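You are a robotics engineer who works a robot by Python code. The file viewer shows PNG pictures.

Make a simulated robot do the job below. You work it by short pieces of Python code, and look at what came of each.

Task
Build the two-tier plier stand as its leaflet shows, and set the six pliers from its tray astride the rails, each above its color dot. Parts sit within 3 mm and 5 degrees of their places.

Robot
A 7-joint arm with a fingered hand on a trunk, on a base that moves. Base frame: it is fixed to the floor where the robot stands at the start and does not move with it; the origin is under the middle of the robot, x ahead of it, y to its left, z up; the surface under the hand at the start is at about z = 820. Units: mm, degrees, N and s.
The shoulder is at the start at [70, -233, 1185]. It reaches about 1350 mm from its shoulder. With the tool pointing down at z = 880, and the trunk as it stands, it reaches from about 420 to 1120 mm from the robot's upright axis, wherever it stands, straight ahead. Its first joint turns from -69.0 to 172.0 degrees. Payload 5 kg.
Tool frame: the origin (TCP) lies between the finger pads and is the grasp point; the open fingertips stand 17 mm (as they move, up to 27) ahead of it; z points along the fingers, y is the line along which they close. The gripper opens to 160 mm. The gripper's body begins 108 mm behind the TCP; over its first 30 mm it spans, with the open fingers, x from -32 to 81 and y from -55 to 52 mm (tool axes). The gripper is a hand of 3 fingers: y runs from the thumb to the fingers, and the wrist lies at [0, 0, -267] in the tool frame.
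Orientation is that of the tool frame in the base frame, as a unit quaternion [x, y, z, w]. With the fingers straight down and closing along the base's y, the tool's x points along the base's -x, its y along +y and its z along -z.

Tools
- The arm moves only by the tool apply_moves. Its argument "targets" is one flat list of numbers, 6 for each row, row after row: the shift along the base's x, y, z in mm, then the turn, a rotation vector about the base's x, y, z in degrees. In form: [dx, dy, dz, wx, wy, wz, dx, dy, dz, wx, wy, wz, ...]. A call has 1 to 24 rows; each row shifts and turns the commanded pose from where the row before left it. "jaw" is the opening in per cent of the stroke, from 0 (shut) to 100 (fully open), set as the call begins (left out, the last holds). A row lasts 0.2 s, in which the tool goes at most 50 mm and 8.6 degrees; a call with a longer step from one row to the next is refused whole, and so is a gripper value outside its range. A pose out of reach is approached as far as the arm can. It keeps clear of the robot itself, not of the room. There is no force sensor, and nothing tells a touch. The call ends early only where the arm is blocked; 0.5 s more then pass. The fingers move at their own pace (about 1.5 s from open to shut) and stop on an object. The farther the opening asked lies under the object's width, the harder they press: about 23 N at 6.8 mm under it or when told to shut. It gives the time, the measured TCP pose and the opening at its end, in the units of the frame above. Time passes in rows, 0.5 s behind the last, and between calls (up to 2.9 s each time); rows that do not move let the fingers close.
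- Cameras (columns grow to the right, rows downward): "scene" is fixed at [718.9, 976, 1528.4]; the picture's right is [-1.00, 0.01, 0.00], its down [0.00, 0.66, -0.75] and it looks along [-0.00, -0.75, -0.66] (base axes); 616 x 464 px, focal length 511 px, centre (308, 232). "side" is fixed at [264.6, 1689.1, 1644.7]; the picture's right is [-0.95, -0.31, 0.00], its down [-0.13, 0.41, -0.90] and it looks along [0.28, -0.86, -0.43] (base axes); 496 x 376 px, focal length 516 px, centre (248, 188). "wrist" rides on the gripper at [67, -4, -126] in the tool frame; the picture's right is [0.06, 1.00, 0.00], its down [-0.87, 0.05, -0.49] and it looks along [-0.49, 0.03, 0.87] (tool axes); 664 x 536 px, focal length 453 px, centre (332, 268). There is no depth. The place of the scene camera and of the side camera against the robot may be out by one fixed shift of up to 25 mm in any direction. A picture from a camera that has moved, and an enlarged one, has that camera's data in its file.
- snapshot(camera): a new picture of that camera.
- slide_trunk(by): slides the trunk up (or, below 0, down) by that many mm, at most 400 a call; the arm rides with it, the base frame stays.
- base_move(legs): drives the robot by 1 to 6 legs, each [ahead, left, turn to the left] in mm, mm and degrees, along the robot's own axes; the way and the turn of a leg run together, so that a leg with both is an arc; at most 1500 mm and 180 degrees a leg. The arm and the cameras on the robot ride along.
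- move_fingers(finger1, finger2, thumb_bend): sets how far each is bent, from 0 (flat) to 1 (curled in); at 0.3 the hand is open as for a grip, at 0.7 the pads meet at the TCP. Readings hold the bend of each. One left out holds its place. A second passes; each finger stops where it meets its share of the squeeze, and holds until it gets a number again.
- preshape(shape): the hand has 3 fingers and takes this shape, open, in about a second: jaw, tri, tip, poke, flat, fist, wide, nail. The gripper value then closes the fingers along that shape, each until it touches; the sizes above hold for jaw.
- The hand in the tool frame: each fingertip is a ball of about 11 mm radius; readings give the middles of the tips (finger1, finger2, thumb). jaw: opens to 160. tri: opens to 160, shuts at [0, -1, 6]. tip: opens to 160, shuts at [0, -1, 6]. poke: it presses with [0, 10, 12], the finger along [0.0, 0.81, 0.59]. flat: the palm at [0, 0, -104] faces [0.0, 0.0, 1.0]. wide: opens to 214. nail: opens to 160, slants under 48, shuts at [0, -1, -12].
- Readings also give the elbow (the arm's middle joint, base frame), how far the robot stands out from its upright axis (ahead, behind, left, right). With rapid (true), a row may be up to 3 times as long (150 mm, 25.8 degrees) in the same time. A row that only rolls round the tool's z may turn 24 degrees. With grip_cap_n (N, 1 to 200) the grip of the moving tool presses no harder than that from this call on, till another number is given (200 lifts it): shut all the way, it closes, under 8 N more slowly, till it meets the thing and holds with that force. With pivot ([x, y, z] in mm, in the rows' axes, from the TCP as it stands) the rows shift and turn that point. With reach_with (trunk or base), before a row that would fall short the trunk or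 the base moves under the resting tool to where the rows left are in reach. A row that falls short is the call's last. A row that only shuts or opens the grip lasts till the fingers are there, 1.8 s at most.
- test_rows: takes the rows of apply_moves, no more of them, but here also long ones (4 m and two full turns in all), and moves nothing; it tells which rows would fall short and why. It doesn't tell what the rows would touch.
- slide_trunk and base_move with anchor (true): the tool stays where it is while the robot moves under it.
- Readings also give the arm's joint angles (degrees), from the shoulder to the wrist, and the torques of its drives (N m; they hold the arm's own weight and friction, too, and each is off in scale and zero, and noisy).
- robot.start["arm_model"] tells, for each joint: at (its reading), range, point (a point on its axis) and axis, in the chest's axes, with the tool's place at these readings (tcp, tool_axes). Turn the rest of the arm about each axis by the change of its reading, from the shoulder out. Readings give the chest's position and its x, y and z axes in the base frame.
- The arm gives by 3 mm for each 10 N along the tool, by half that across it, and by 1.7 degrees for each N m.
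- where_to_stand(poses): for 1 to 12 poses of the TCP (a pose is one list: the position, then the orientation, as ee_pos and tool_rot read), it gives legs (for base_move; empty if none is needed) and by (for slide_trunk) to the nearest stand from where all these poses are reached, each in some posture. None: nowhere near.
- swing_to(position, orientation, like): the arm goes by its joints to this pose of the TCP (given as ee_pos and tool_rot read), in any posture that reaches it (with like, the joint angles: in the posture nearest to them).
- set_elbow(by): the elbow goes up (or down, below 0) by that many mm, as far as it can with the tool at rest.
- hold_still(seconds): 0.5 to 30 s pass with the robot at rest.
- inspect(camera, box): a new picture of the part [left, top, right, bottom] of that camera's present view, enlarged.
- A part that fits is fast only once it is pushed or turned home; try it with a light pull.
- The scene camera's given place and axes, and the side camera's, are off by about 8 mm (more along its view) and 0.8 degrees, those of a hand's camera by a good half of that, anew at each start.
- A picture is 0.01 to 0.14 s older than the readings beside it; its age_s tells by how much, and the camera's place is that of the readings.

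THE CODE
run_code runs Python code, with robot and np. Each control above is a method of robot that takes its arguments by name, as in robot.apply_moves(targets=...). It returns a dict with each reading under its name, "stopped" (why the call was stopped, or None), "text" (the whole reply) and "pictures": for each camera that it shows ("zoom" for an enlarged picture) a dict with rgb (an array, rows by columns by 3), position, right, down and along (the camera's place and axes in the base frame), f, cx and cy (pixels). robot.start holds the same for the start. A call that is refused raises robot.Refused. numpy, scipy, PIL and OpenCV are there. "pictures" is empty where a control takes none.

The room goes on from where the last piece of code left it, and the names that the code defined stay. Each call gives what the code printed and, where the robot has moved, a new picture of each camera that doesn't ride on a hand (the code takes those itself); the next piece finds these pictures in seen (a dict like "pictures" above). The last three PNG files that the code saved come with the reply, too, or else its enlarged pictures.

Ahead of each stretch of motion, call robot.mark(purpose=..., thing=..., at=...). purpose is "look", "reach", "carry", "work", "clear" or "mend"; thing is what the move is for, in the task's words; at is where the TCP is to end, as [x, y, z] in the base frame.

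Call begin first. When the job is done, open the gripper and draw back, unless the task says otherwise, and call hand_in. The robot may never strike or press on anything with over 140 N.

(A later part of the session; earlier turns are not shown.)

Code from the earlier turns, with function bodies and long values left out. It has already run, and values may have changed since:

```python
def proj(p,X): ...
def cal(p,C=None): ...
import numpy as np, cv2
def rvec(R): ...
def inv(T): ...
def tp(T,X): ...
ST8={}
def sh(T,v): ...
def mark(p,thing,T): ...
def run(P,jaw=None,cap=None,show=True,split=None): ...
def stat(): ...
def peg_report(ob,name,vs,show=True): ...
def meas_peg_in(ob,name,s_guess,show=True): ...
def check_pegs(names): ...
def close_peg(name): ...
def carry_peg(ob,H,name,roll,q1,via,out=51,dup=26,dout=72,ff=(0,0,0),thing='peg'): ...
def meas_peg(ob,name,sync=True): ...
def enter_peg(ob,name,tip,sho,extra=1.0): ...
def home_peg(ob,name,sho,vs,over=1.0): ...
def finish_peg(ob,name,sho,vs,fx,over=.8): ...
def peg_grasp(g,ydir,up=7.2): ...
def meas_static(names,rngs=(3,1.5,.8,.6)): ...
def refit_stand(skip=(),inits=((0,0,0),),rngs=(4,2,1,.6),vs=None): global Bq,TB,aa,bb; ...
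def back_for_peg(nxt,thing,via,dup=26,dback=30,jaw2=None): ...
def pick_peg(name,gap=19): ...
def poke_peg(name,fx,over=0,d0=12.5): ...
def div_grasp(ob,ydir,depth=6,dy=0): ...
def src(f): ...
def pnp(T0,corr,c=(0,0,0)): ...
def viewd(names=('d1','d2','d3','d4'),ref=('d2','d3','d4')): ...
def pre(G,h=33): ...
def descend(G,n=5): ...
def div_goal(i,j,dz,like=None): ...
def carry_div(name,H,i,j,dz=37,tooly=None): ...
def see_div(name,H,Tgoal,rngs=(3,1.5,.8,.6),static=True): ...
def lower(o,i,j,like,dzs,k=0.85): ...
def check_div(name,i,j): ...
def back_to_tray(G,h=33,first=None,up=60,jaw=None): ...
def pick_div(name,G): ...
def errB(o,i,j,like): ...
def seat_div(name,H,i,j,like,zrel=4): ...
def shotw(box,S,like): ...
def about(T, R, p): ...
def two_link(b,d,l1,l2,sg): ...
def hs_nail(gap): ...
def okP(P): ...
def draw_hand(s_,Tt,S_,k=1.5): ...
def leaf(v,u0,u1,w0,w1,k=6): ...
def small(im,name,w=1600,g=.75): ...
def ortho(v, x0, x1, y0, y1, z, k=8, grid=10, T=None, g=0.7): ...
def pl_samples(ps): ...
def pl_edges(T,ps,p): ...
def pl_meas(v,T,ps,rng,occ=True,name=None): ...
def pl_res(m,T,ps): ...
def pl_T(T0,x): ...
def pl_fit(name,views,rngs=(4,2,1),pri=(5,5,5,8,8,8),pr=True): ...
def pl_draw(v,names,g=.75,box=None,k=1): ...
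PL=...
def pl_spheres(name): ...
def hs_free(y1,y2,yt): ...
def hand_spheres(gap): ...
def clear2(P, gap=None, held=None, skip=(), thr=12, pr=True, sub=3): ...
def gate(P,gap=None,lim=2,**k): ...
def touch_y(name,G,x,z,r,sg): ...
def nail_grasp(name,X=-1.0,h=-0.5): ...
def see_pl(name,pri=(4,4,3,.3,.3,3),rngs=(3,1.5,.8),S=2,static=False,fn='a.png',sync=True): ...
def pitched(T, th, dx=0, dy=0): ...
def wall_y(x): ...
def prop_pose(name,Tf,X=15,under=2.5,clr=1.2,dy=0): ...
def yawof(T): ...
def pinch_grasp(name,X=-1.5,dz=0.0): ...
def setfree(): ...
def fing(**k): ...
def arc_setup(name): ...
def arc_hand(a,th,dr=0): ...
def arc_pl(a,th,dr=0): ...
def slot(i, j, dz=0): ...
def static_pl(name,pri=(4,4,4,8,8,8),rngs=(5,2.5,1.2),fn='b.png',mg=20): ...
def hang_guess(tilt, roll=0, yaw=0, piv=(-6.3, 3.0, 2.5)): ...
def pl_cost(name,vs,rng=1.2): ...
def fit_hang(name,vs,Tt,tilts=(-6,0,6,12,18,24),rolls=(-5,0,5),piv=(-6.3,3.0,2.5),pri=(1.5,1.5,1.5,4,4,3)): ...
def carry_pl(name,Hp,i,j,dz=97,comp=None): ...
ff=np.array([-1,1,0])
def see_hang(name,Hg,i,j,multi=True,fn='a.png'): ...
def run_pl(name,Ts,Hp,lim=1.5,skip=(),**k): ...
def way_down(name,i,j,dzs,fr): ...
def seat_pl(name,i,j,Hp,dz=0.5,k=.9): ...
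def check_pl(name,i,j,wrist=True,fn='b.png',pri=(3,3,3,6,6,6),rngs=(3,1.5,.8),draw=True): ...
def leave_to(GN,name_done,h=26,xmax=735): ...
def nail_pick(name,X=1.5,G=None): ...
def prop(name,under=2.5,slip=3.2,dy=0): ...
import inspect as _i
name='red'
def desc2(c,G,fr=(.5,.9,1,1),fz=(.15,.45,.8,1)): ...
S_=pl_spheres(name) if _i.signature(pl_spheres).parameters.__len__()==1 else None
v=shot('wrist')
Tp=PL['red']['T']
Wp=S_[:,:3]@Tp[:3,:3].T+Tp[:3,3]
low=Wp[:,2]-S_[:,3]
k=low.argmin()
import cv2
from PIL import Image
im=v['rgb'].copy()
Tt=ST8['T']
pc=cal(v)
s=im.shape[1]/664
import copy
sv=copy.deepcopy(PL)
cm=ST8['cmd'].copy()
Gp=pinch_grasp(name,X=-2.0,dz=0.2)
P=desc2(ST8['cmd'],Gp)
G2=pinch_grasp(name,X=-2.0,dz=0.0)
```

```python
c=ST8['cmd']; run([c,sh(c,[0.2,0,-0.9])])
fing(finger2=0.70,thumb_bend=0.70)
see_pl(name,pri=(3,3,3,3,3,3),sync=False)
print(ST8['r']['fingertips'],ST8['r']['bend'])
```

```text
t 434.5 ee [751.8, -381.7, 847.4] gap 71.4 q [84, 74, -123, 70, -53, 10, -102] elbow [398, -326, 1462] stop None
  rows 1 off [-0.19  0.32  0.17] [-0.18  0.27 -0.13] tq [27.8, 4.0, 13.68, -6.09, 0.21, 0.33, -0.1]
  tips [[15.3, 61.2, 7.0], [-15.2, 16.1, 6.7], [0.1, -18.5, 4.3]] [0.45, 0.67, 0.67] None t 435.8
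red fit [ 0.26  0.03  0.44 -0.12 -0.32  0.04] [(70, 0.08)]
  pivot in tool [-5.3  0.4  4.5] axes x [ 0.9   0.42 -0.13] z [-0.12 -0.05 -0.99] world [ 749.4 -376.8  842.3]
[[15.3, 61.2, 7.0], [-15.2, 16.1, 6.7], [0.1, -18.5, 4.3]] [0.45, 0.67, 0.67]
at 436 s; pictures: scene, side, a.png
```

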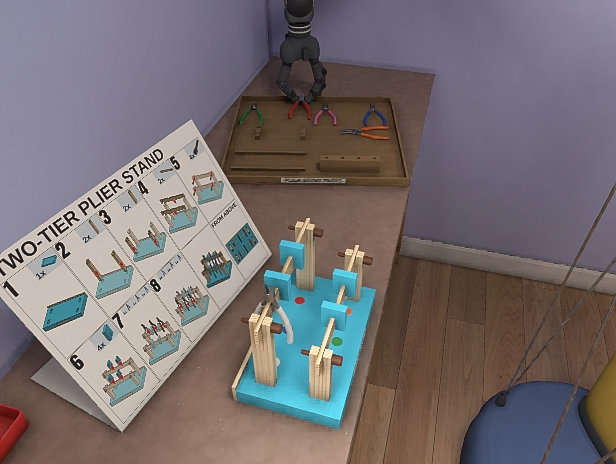

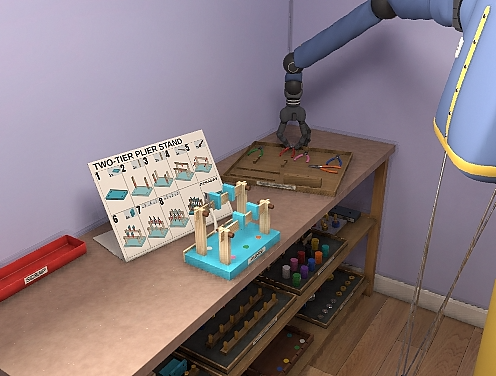

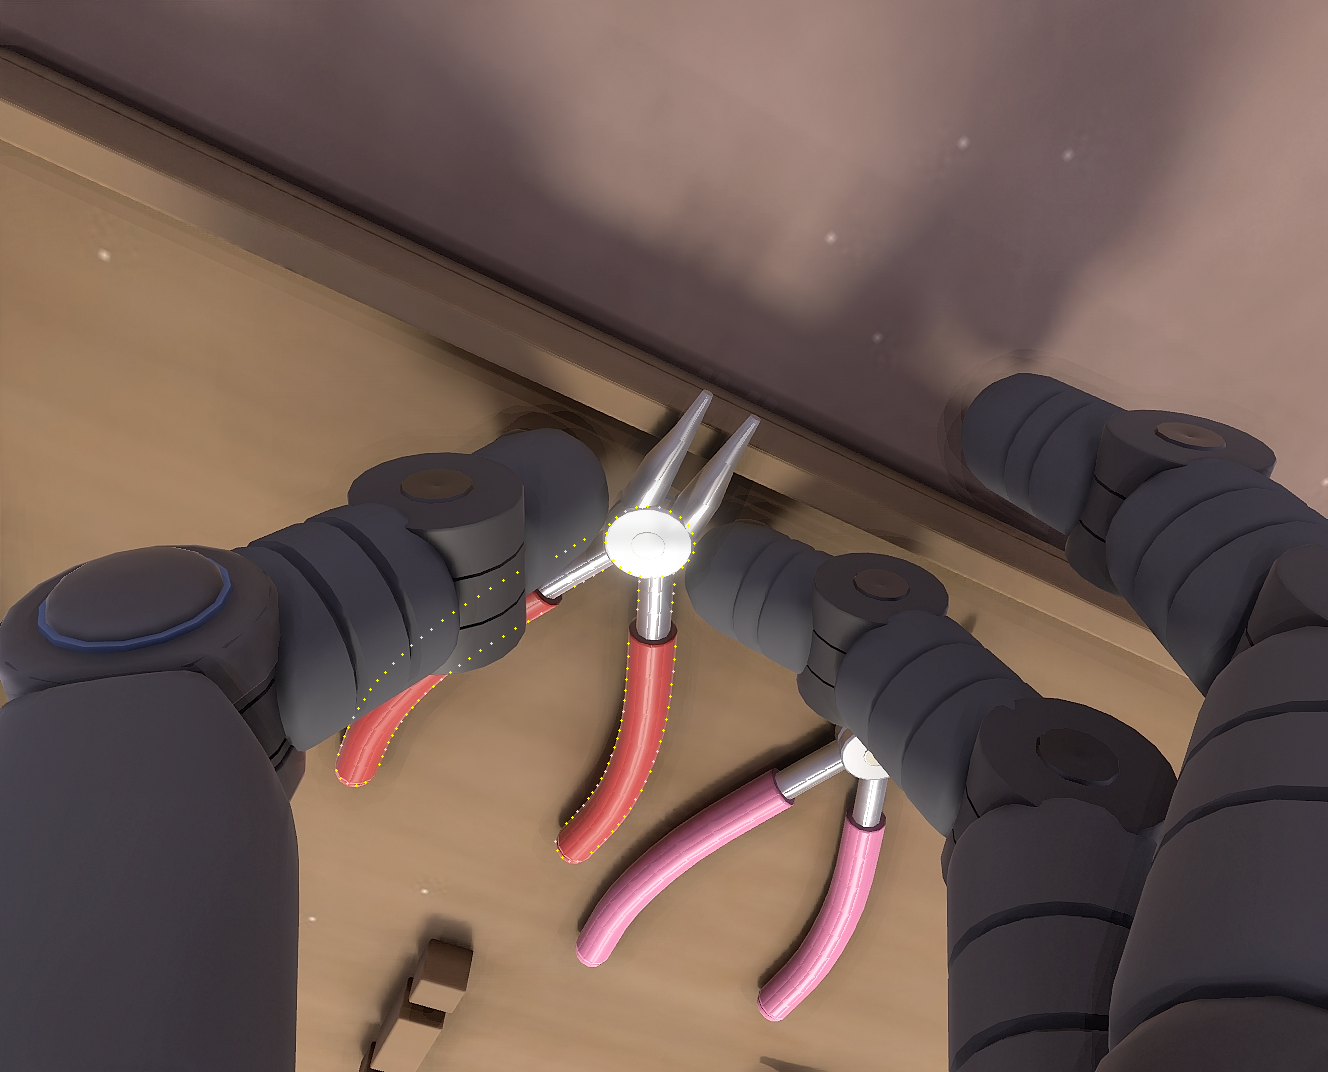

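```python
AR=arc_setup(name); print({k:(np.round(v_,1) if not isinstance(v_,str) else v_) for k,v_ in AR.items()} if isinstance(AR,dict) else AR)
c=ST8['cmd']
P=[c]+[arc_hand(AR,t) for t in (11,17,26,37,47)]+[arc_hand(AR,t,-1.5) for t in (53,63,74,84,90)]
P+= [sh(P[-1],[0,0,5]),sh(P[-1],[0,0,14])]
for T in P: print(T[:3,3].round(1), round(yawof(T),1))
okP(P)
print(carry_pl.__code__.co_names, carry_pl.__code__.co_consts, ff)
```

```text
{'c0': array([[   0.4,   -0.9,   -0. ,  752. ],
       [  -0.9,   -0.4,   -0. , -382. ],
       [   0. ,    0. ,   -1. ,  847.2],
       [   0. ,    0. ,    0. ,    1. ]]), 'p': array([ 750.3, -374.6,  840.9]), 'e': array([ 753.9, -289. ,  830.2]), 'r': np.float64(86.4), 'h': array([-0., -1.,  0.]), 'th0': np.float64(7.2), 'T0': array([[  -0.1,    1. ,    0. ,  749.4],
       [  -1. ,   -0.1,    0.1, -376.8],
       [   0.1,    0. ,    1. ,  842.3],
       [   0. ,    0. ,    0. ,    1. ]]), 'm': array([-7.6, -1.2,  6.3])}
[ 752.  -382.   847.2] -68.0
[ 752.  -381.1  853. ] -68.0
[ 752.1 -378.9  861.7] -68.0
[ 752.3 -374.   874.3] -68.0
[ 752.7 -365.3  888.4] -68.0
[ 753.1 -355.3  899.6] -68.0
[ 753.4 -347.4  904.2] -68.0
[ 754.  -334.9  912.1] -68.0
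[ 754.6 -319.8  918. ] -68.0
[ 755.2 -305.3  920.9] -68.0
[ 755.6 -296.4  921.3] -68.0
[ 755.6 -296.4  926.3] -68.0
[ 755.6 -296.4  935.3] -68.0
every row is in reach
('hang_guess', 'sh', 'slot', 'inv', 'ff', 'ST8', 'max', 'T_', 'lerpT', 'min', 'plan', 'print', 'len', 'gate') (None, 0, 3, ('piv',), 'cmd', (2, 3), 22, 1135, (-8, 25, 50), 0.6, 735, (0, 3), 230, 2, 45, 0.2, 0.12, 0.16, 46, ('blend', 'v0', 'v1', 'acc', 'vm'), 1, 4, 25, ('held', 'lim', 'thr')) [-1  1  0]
at 436 s; pictures: scene, side
```

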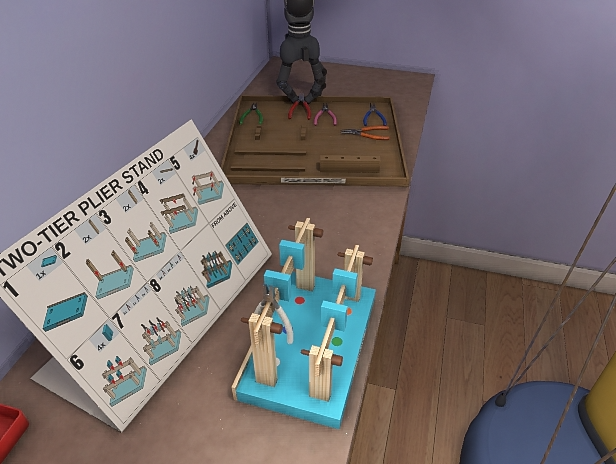

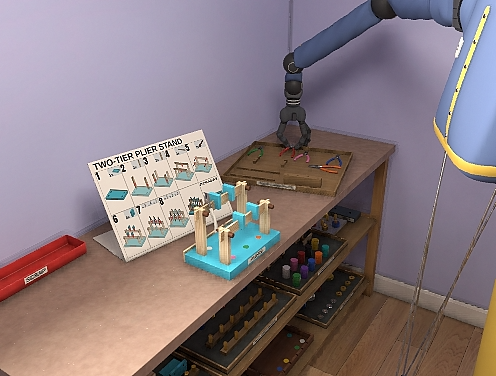

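```python
i,j=1,-1
Hw=hang_guess(15,-4,piv=(-6.8,3.5,5))
mark('carry','red pliers',slot(i,j)@inv(Hw))
run(P)
print(ST8['r']['fingertips'],ST8['r']['bend'])
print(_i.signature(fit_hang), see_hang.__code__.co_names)
```

```text
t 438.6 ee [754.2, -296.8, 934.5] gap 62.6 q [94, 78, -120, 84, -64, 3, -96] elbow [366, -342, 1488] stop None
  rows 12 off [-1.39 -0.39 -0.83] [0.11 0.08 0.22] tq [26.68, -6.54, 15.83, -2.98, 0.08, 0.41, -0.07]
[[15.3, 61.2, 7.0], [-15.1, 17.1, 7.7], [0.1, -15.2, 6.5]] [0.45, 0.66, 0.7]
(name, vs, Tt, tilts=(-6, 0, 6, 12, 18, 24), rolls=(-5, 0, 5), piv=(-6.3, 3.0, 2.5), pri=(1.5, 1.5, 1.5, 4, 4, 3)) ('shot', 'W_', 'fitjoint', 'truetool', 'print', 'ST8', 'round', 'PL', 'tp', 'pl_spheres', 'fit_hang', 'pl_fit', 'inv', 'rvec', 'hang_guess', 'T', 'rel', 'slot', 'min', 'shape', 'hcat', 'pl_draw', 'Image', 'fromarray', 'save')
at 439 s; pictures: scene, side
```

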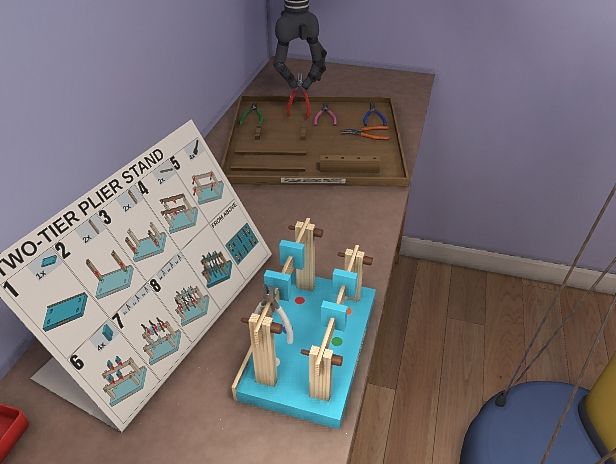

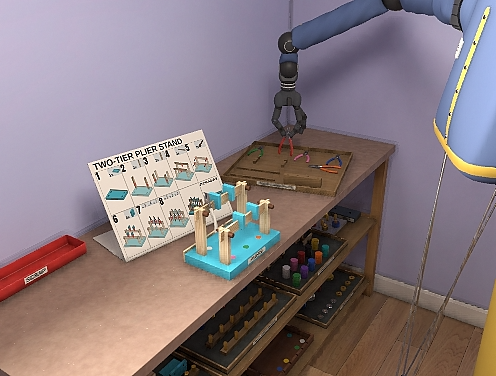

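```python
Hw,vs,Tt=see_hang(name,hang_guess(20,-4,piv=(-6.5,2.5,4)),i,j)
print(Hw.round(2))
```

```text
true-cmd [ 0.  -0.8 -0.3]
red fit [-0.35 -0.25 -0.42 -0.27 -0.38 -0.85] [(91, 0.2), (111, 0.17), (111, 0.08)]
  inliers 247 (12, 0) pivot in tool [-6.   4.   5.3] turn from ideal hang (own axes: about length, width, face) [-4.6  9.6 -2.6]
from its place (back,left,up): [ 206.54 -656.91  -73.71] turn [10.05 -1.4   9.34]
[[ 0.13  0.5  -0.86 -5.96]
 [ 0.12 -0.87 -0.48  4.03]
 [-0.98 -0.04 -0.17  5.3 ]
 [ 0.    0.    0.    1.  ]]
at 439 s; pictures: b.png, a.png
```

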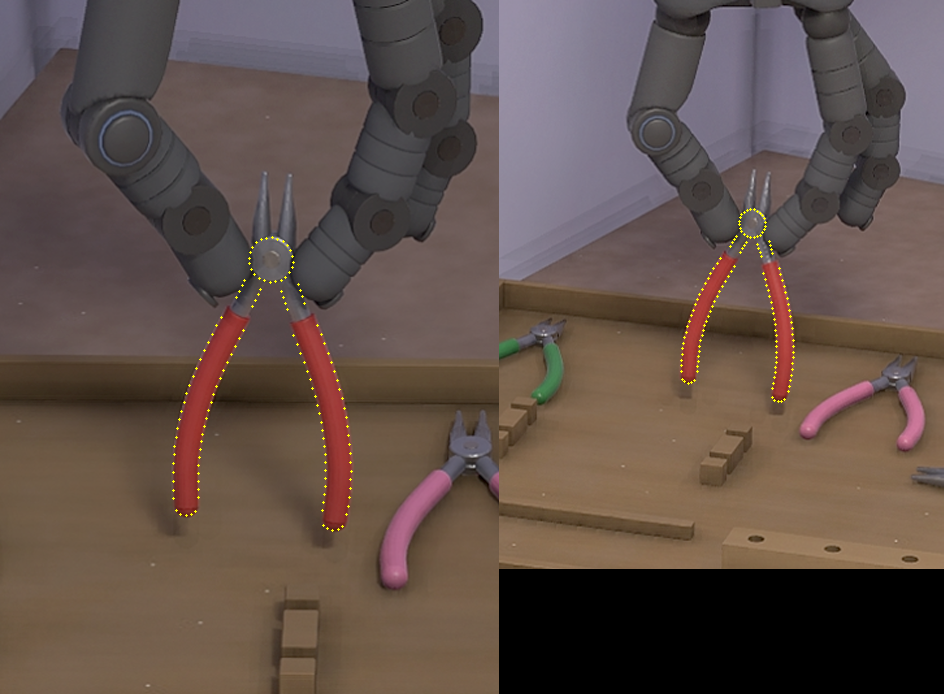

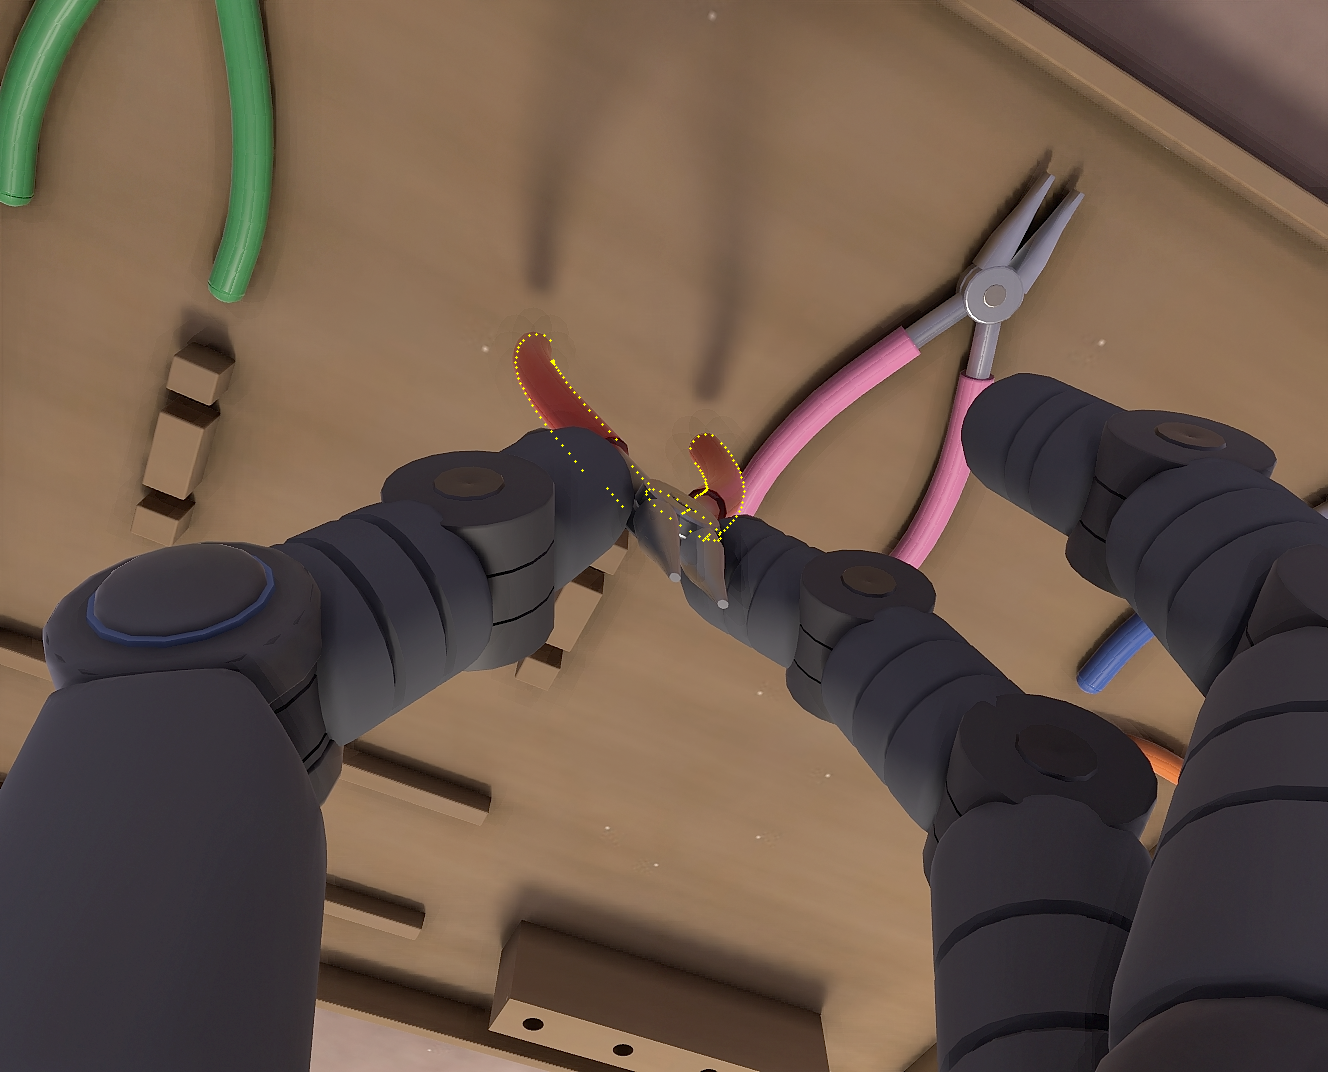

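```python
P=carry_pl(name,Hw,i,j)
for T in P[::2]+[P[-1]]: print(T[:3,3].round(0), round(yawof(T),1), T[:3,2].round(2))
print(slot(i,j).round(2))
```

```text
23
clear 21 {'held-pink': (18.5, 0.0, [-30, 16, 94]), 'held-table': (22.8, 0.0, [-30, 16, 94]), 'held-tray': (18.7, 0.0, [-30, 16, 94]), 'held-d1': (6.0, 21.0, [-30, 16, 94]), 'held-R1': (22.8, 21.0, [-30, 16, 94])}
every row is in reach
[ 756. -296.  935.] -68.0 [-0. -0. -1.]
[ 752. -285.  958.] -68.0 [-0. -0. -1.]
[ 747. -245.  992.] -68.4 [-0. -0. -1.]
[ 745. -165. 1017.] -69.7 [-0. -0. -1.]
[ 743.  -78. 1043.] -71.1 [-0. -0. -1.]
[ 741.    9. 1069.] -72.5 [-0. -0. -1.]
[ 738.   96. 1095.] -73.9 [-0. -0. -1.]
[ 736.  183. 1121.] -75.3 [-0. -0. -1.]
[ 737.  272. 1135.] -77.5 [-0. -0. -1.]
[ 742.  348. 1135.] -80.0 [-0. -0. -1.]
[ 744.  392. 1124.] -81.5 [-0. -0. -1.]
[ 744.  393. 1106.] -81.5 [ 0.  0. -1.]
[ 744.  393. 1106.] -81.5 [ 0.  0. -1.]
[[   0.      0.96    0.28  740.59]
 [   0.     -0.28    0.96  397.04]
 [   1.      0.      0.   1003.45]
 [   0.      0.      0.      1.  ]]
at 439 s; pictures: scene, side
```

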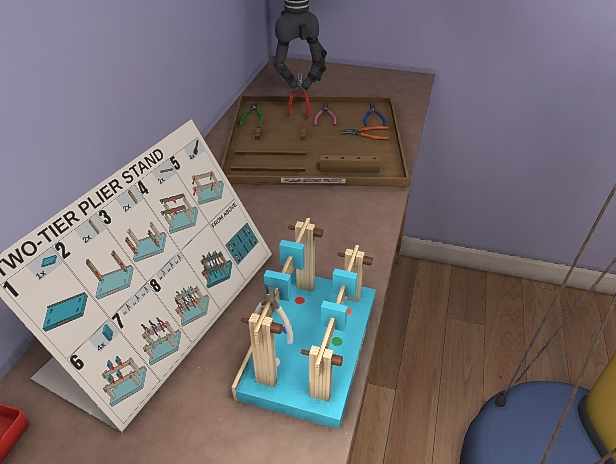

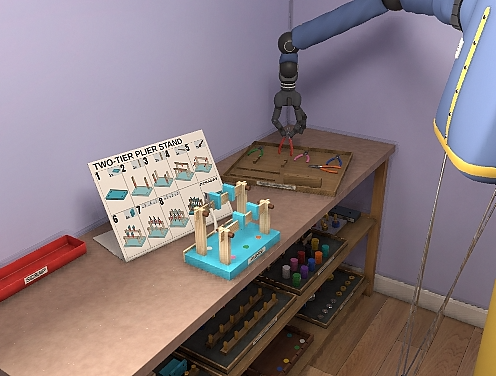

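```python
run(P)
Hw,vs,Tt=see_hang(name,Hw,i,j)
print(ST8['r']['fingertips'])
```

```text
t 443.3 ee [744.1, 392.9, 1107.1] gap 62.6 q [105, 30, -115, 109, -70, 7, -11] elbow [654, 8, 1616] stop None
  rows 22 off [-0.35  0.16  1.34] [-0.2   0.47 -0.11] tq [51.25, -6.65, 16.48, -0.89, 0.13, 0.66, -0.24]
true-cmd [ 0.6 -0.9  0.9]
red fit [ 0.02 -0.05 -0.02  0.05  0.02  0.01] [(97, 0.09), (110, 0.1), (108, 0.19)]
  inliers 300 (6, -5) pivot in tool [-4.   3.6  5. ] turn from ideal hang (own axes: about length, width, face) [-4.6  7.5 -2.2]
from its place (back,left,up): [ 1.22 -0.46 98.32] turn [ 7.09 -1.97 -4.79]
[[15.3, 61.2, 7.0], [-15.1, 17.1, 7.7], [0.1, -15.2, 6.5]]
at 443 s; pictures: scene, side, b.png, a.png
```

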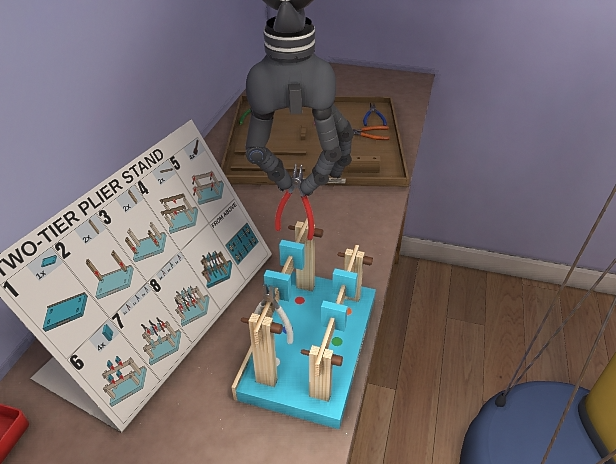

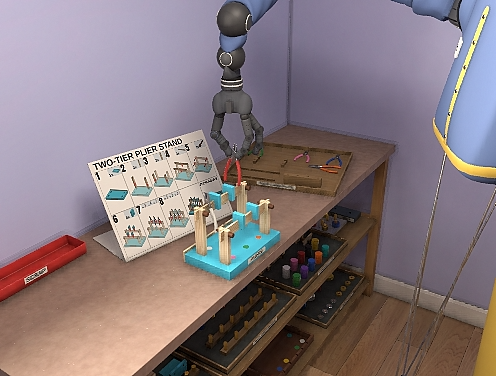

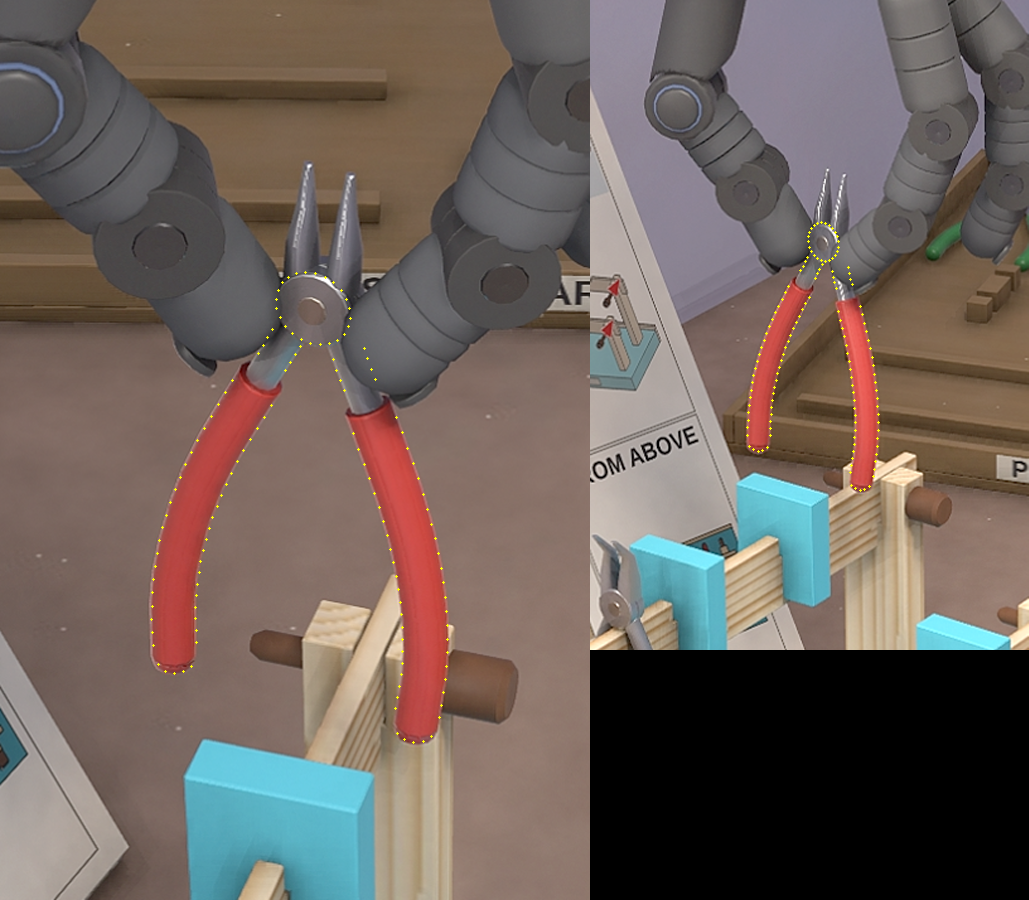

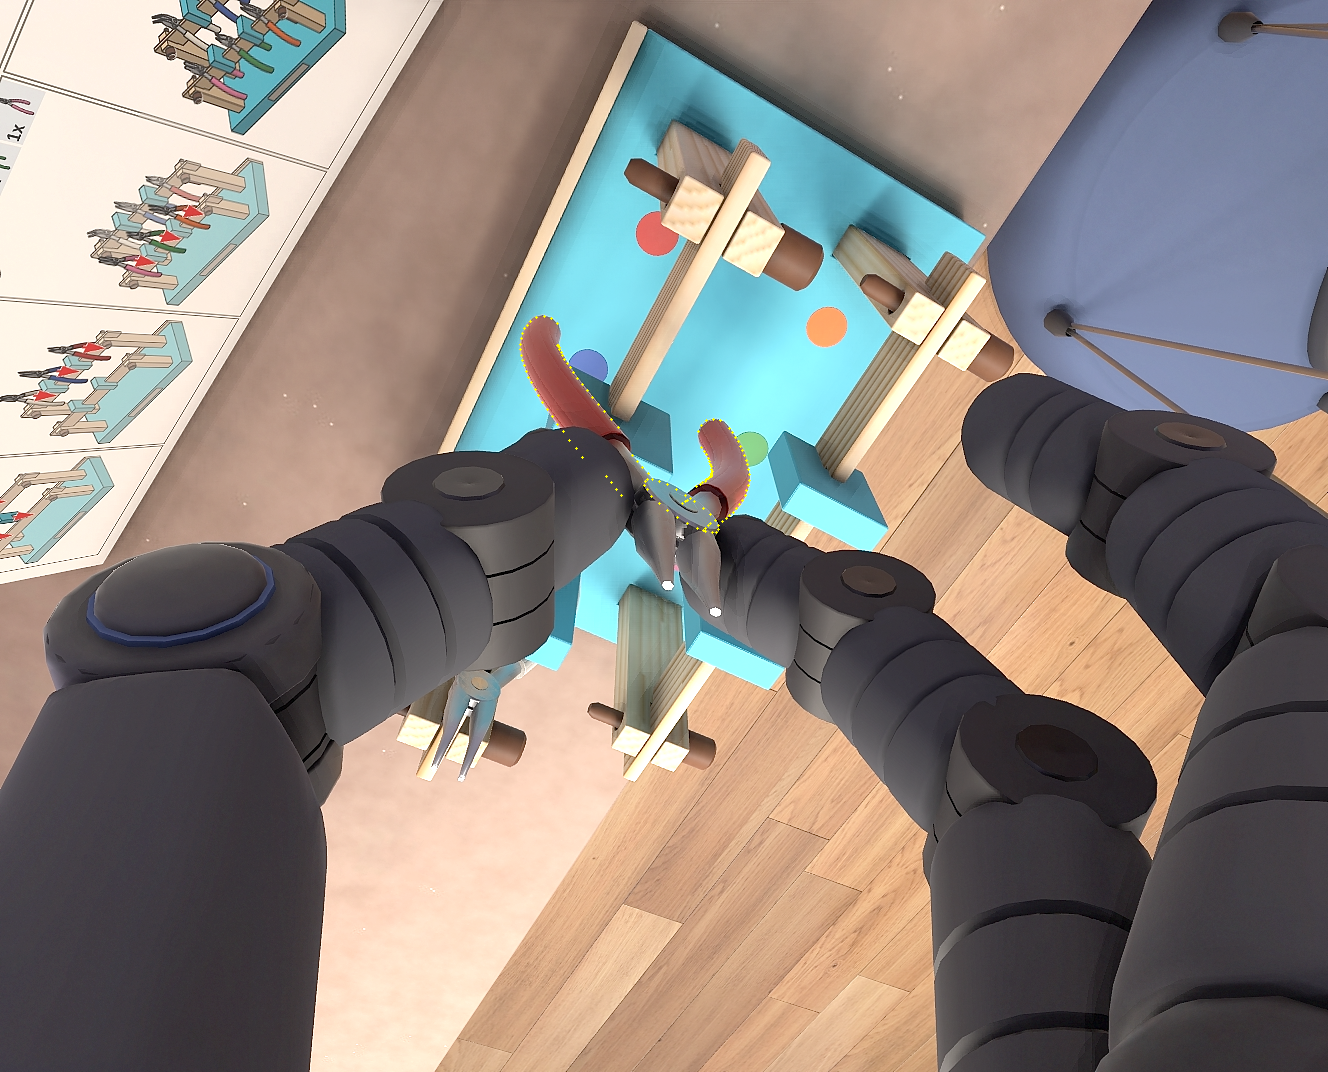

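```python
Ts=way_down(name,i,j,(88,72,50,28,13,6),(.35,.8,1,1,1,1))
run_pl(name,Ts,Hw)
Hw,vs,Tt=see_hang(name,Hw,i,j,multi=False)
```

```text
clear 6 {'held-d1': (11.5, 0.0, [-26, 18, 94]), 'held-R1': (2.5, 6.0, [-1, -5, 19]), 'd1': (5.6, 6.0, [0, -23, -2]), 'R1': (9.2, 6.0, [-15, 16, 6])}
every row is in reach
every row is in reach
t 444.9 ee [742.6, 394.5, 1012.9] gap 62.6 q [99, 24, -120, 102, -70, 6, -17] elbow [677, 63, 1568] stop None
  rows 6 off [-1.98 -0.84 -0.59] [-0.09 -0.   -0.08] tq [52.06, -3.37, 17.96, -2.24, -0.41, 0.58, -0.27]
true-cmd [ 0.6 -1.6  0.2]
red fit [ 0.74 -0.4   0.32  3.3  -0.31  0.22] [(89, 0.09), (62, 0.1), (70, 0.17)]
  pivot in tool [-3.4  3.   4.7] [-4.3 10.8 -1.7]
from its place (back,left,up): [ 0.87 -0.35  5.63] turn [3.63 0.42 0.18]
at 445 s; pictures: scene, side, b.png, a.png
```

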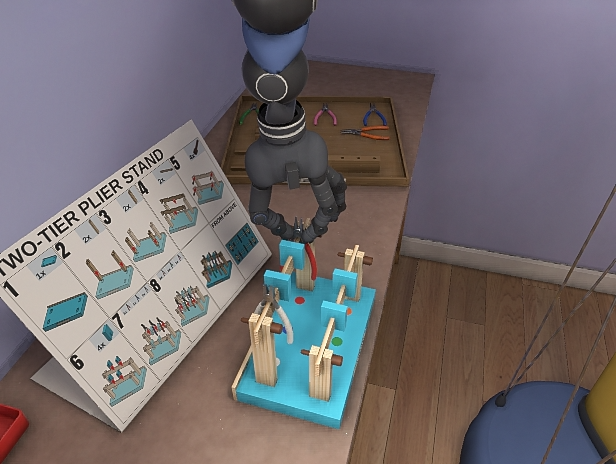

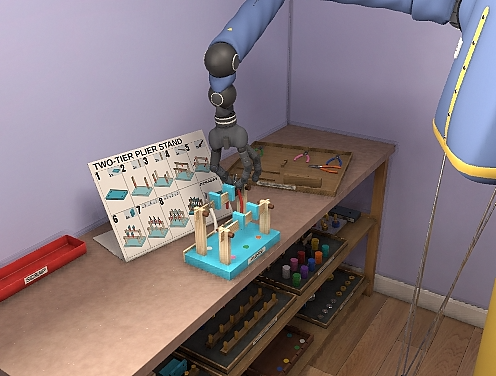

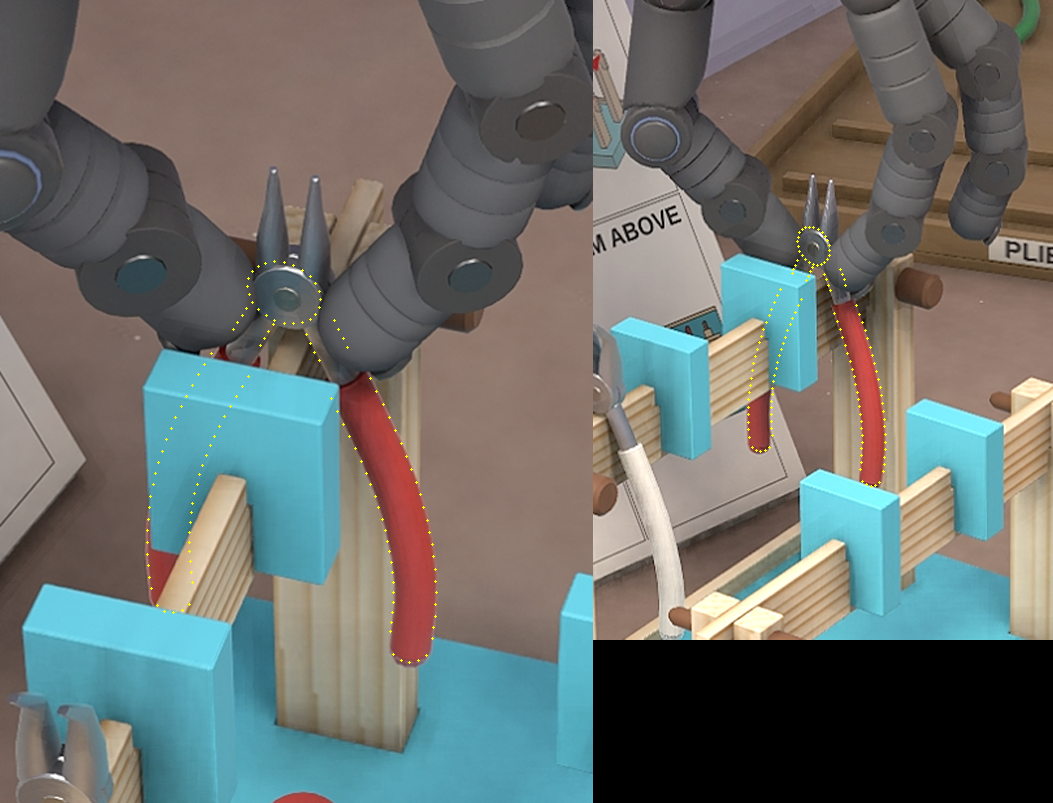

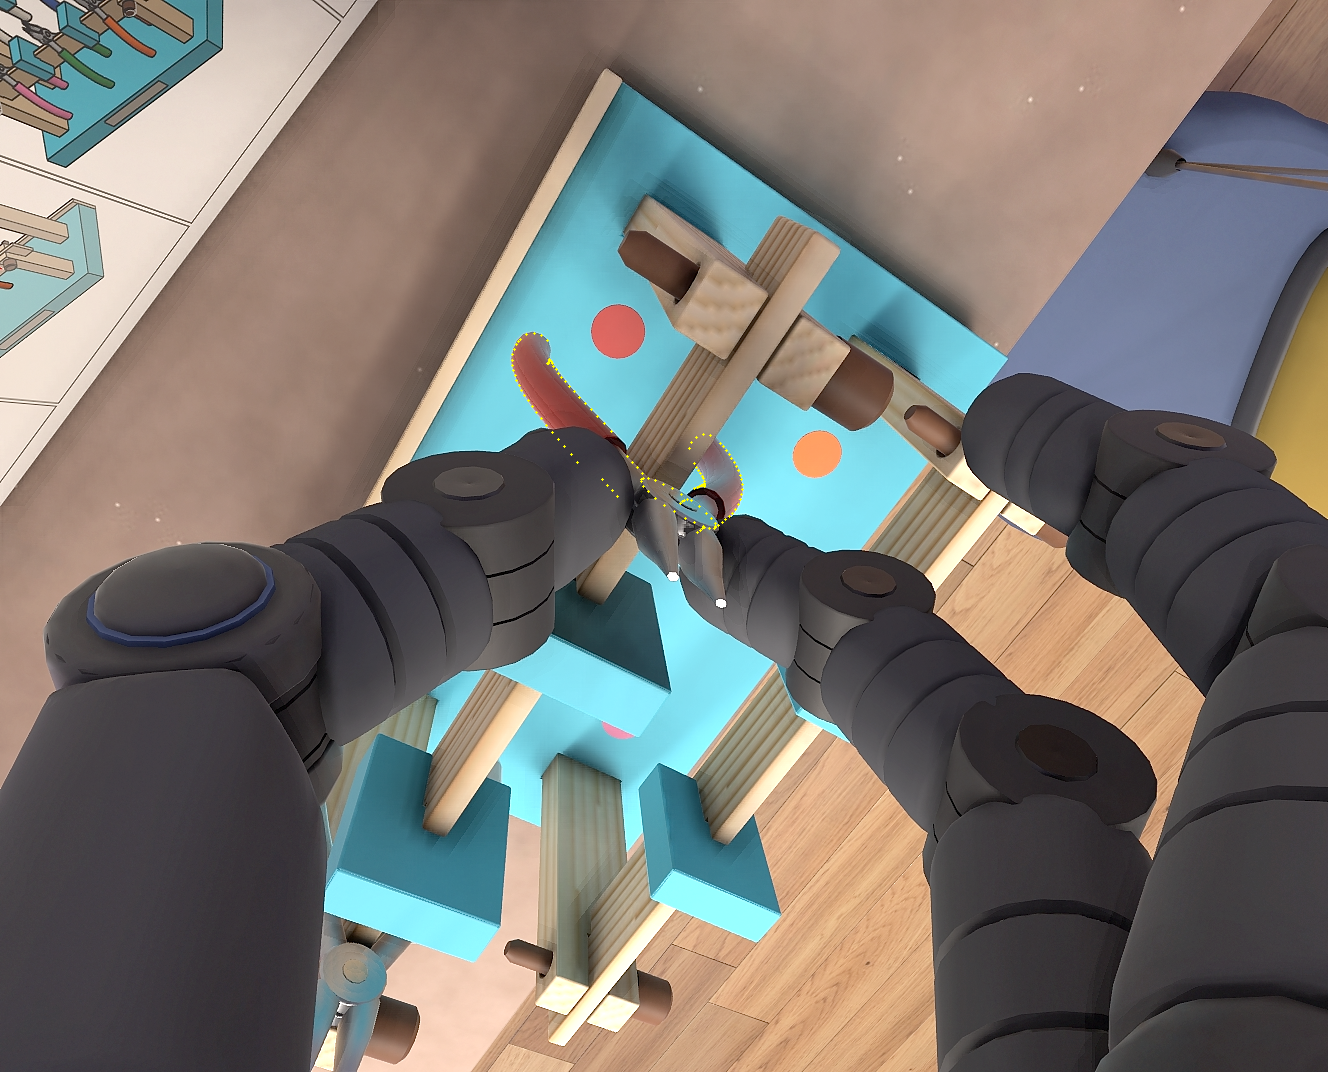

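```python
seat_pl(name,i,j,Hw)
Hw,vs,Tt=see_hang(name,Hw,i,j,multi=False)
```

```text
clear 3 {'d1': (4.8, 3.0, [0, -25, -6]), 'R1': (5.8, 3.0, [-15, 16, 6]), 'held-R1': (0.2, 3.0, [-8, 7, 15])}
every row is in reach
every row is in reach
t 445.7 ee [742.8, 395.3, 1010.3] gap 62.6 q [99, 23, -120, 101, -70, 6, -17] elbow [678, 64, 1562] stop None
  rows 3 off [-1.11 -0.57  1.93] [-0.02  0.09 -0.08] tq [51.3, -3.36, 16.89, -1.27, -0.39, 0.63, -0.45]
true-cmd [ 0.7 -1.4  1.1]
red fit [-0.45  0.27 -0.25 -1.62 -0.35  0.18] [(89, 0.06), (59, 0.11), (65, 0.12)]
  pivot in tool [-3.8  3.4  4.9] [-4.2  9.3 -2.4]
from its place (back,left,up): [-0.33  0.06  1.14] turn [ 2.27 -0.32  0.46]
at 446 s; pictures: scene, side, b.png, a.png
```

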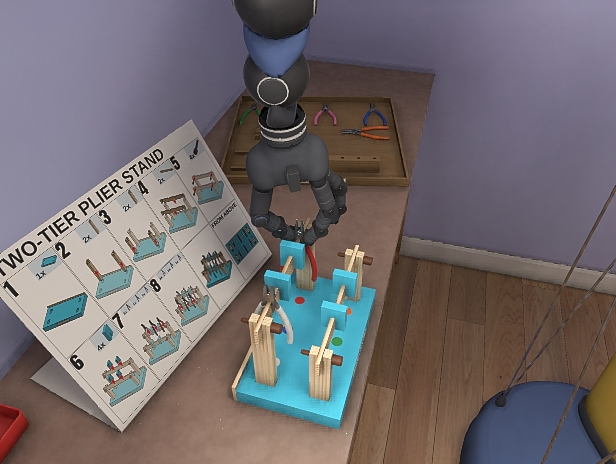

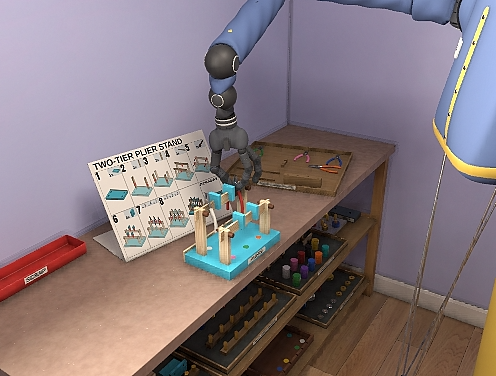

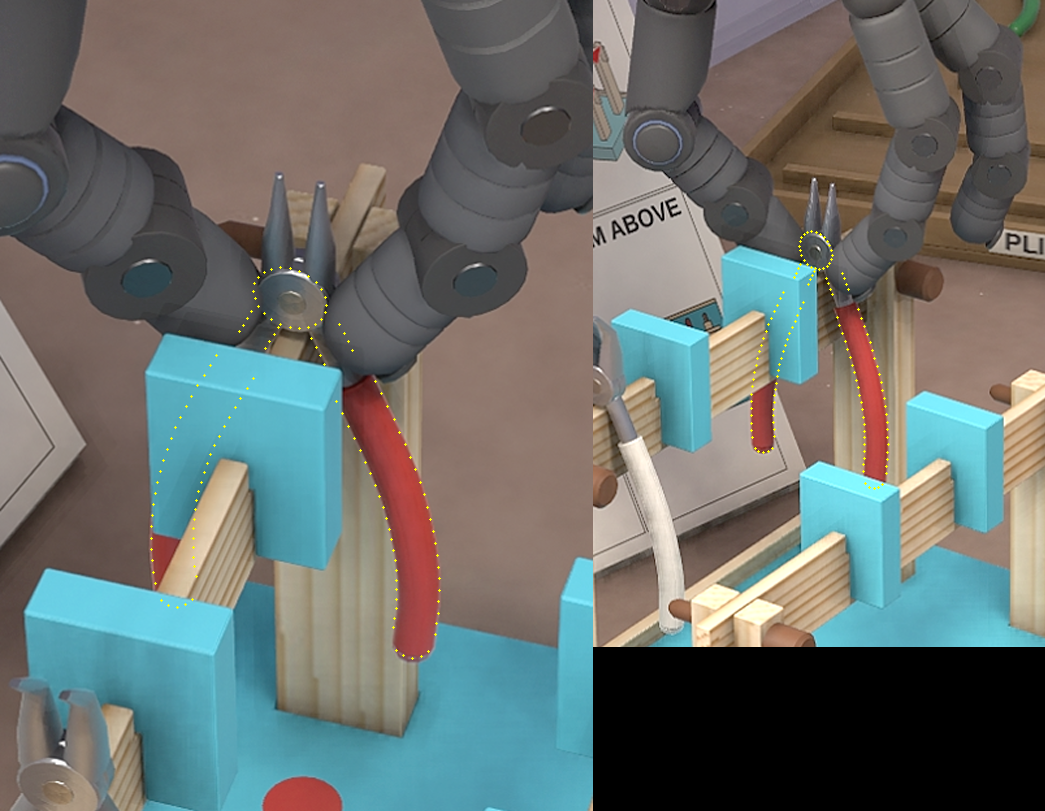

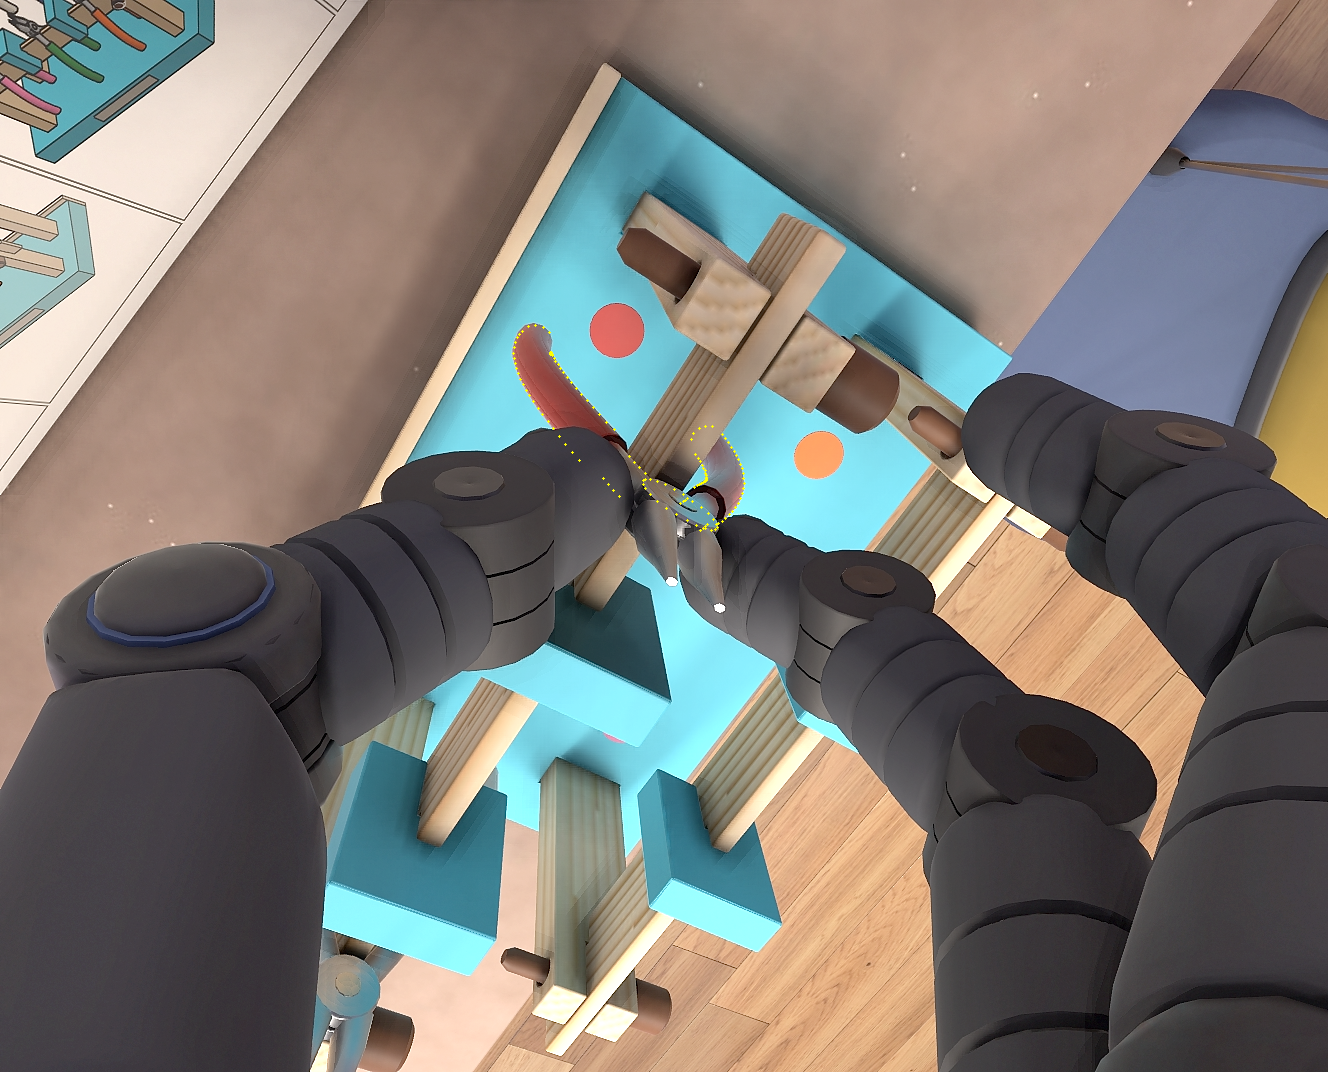

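```python
TRUEOFF=Tt[:3,3]-ST8['cmd'][:3,3]
mark('clear','red pliers',sh(ST8['cmd'],[0,0,60]))
fing(finger2=0.635,thumb_bend=0.635)
setfree()
check_pl(name,i,j)
```

```text
tips [[15.3, 61.2, 7.0], [-15.4, 23.8, 7.0], [0.1, -22.9, 4.7]] [0.45, 0.63, 0.64] None t 447.4
red fit [ 0.45  0.5  -1.46 -1.53  0.1  -0.2 ] [(66, 0.11), (74, 0.11), (99, 0.07)]
from its place (back,left,up): [ 0.02  0.4  -0.33] turn [ 0.77 -0.67  0.27]
at 447 s; pictures: scene, side, b.png, a.png
```

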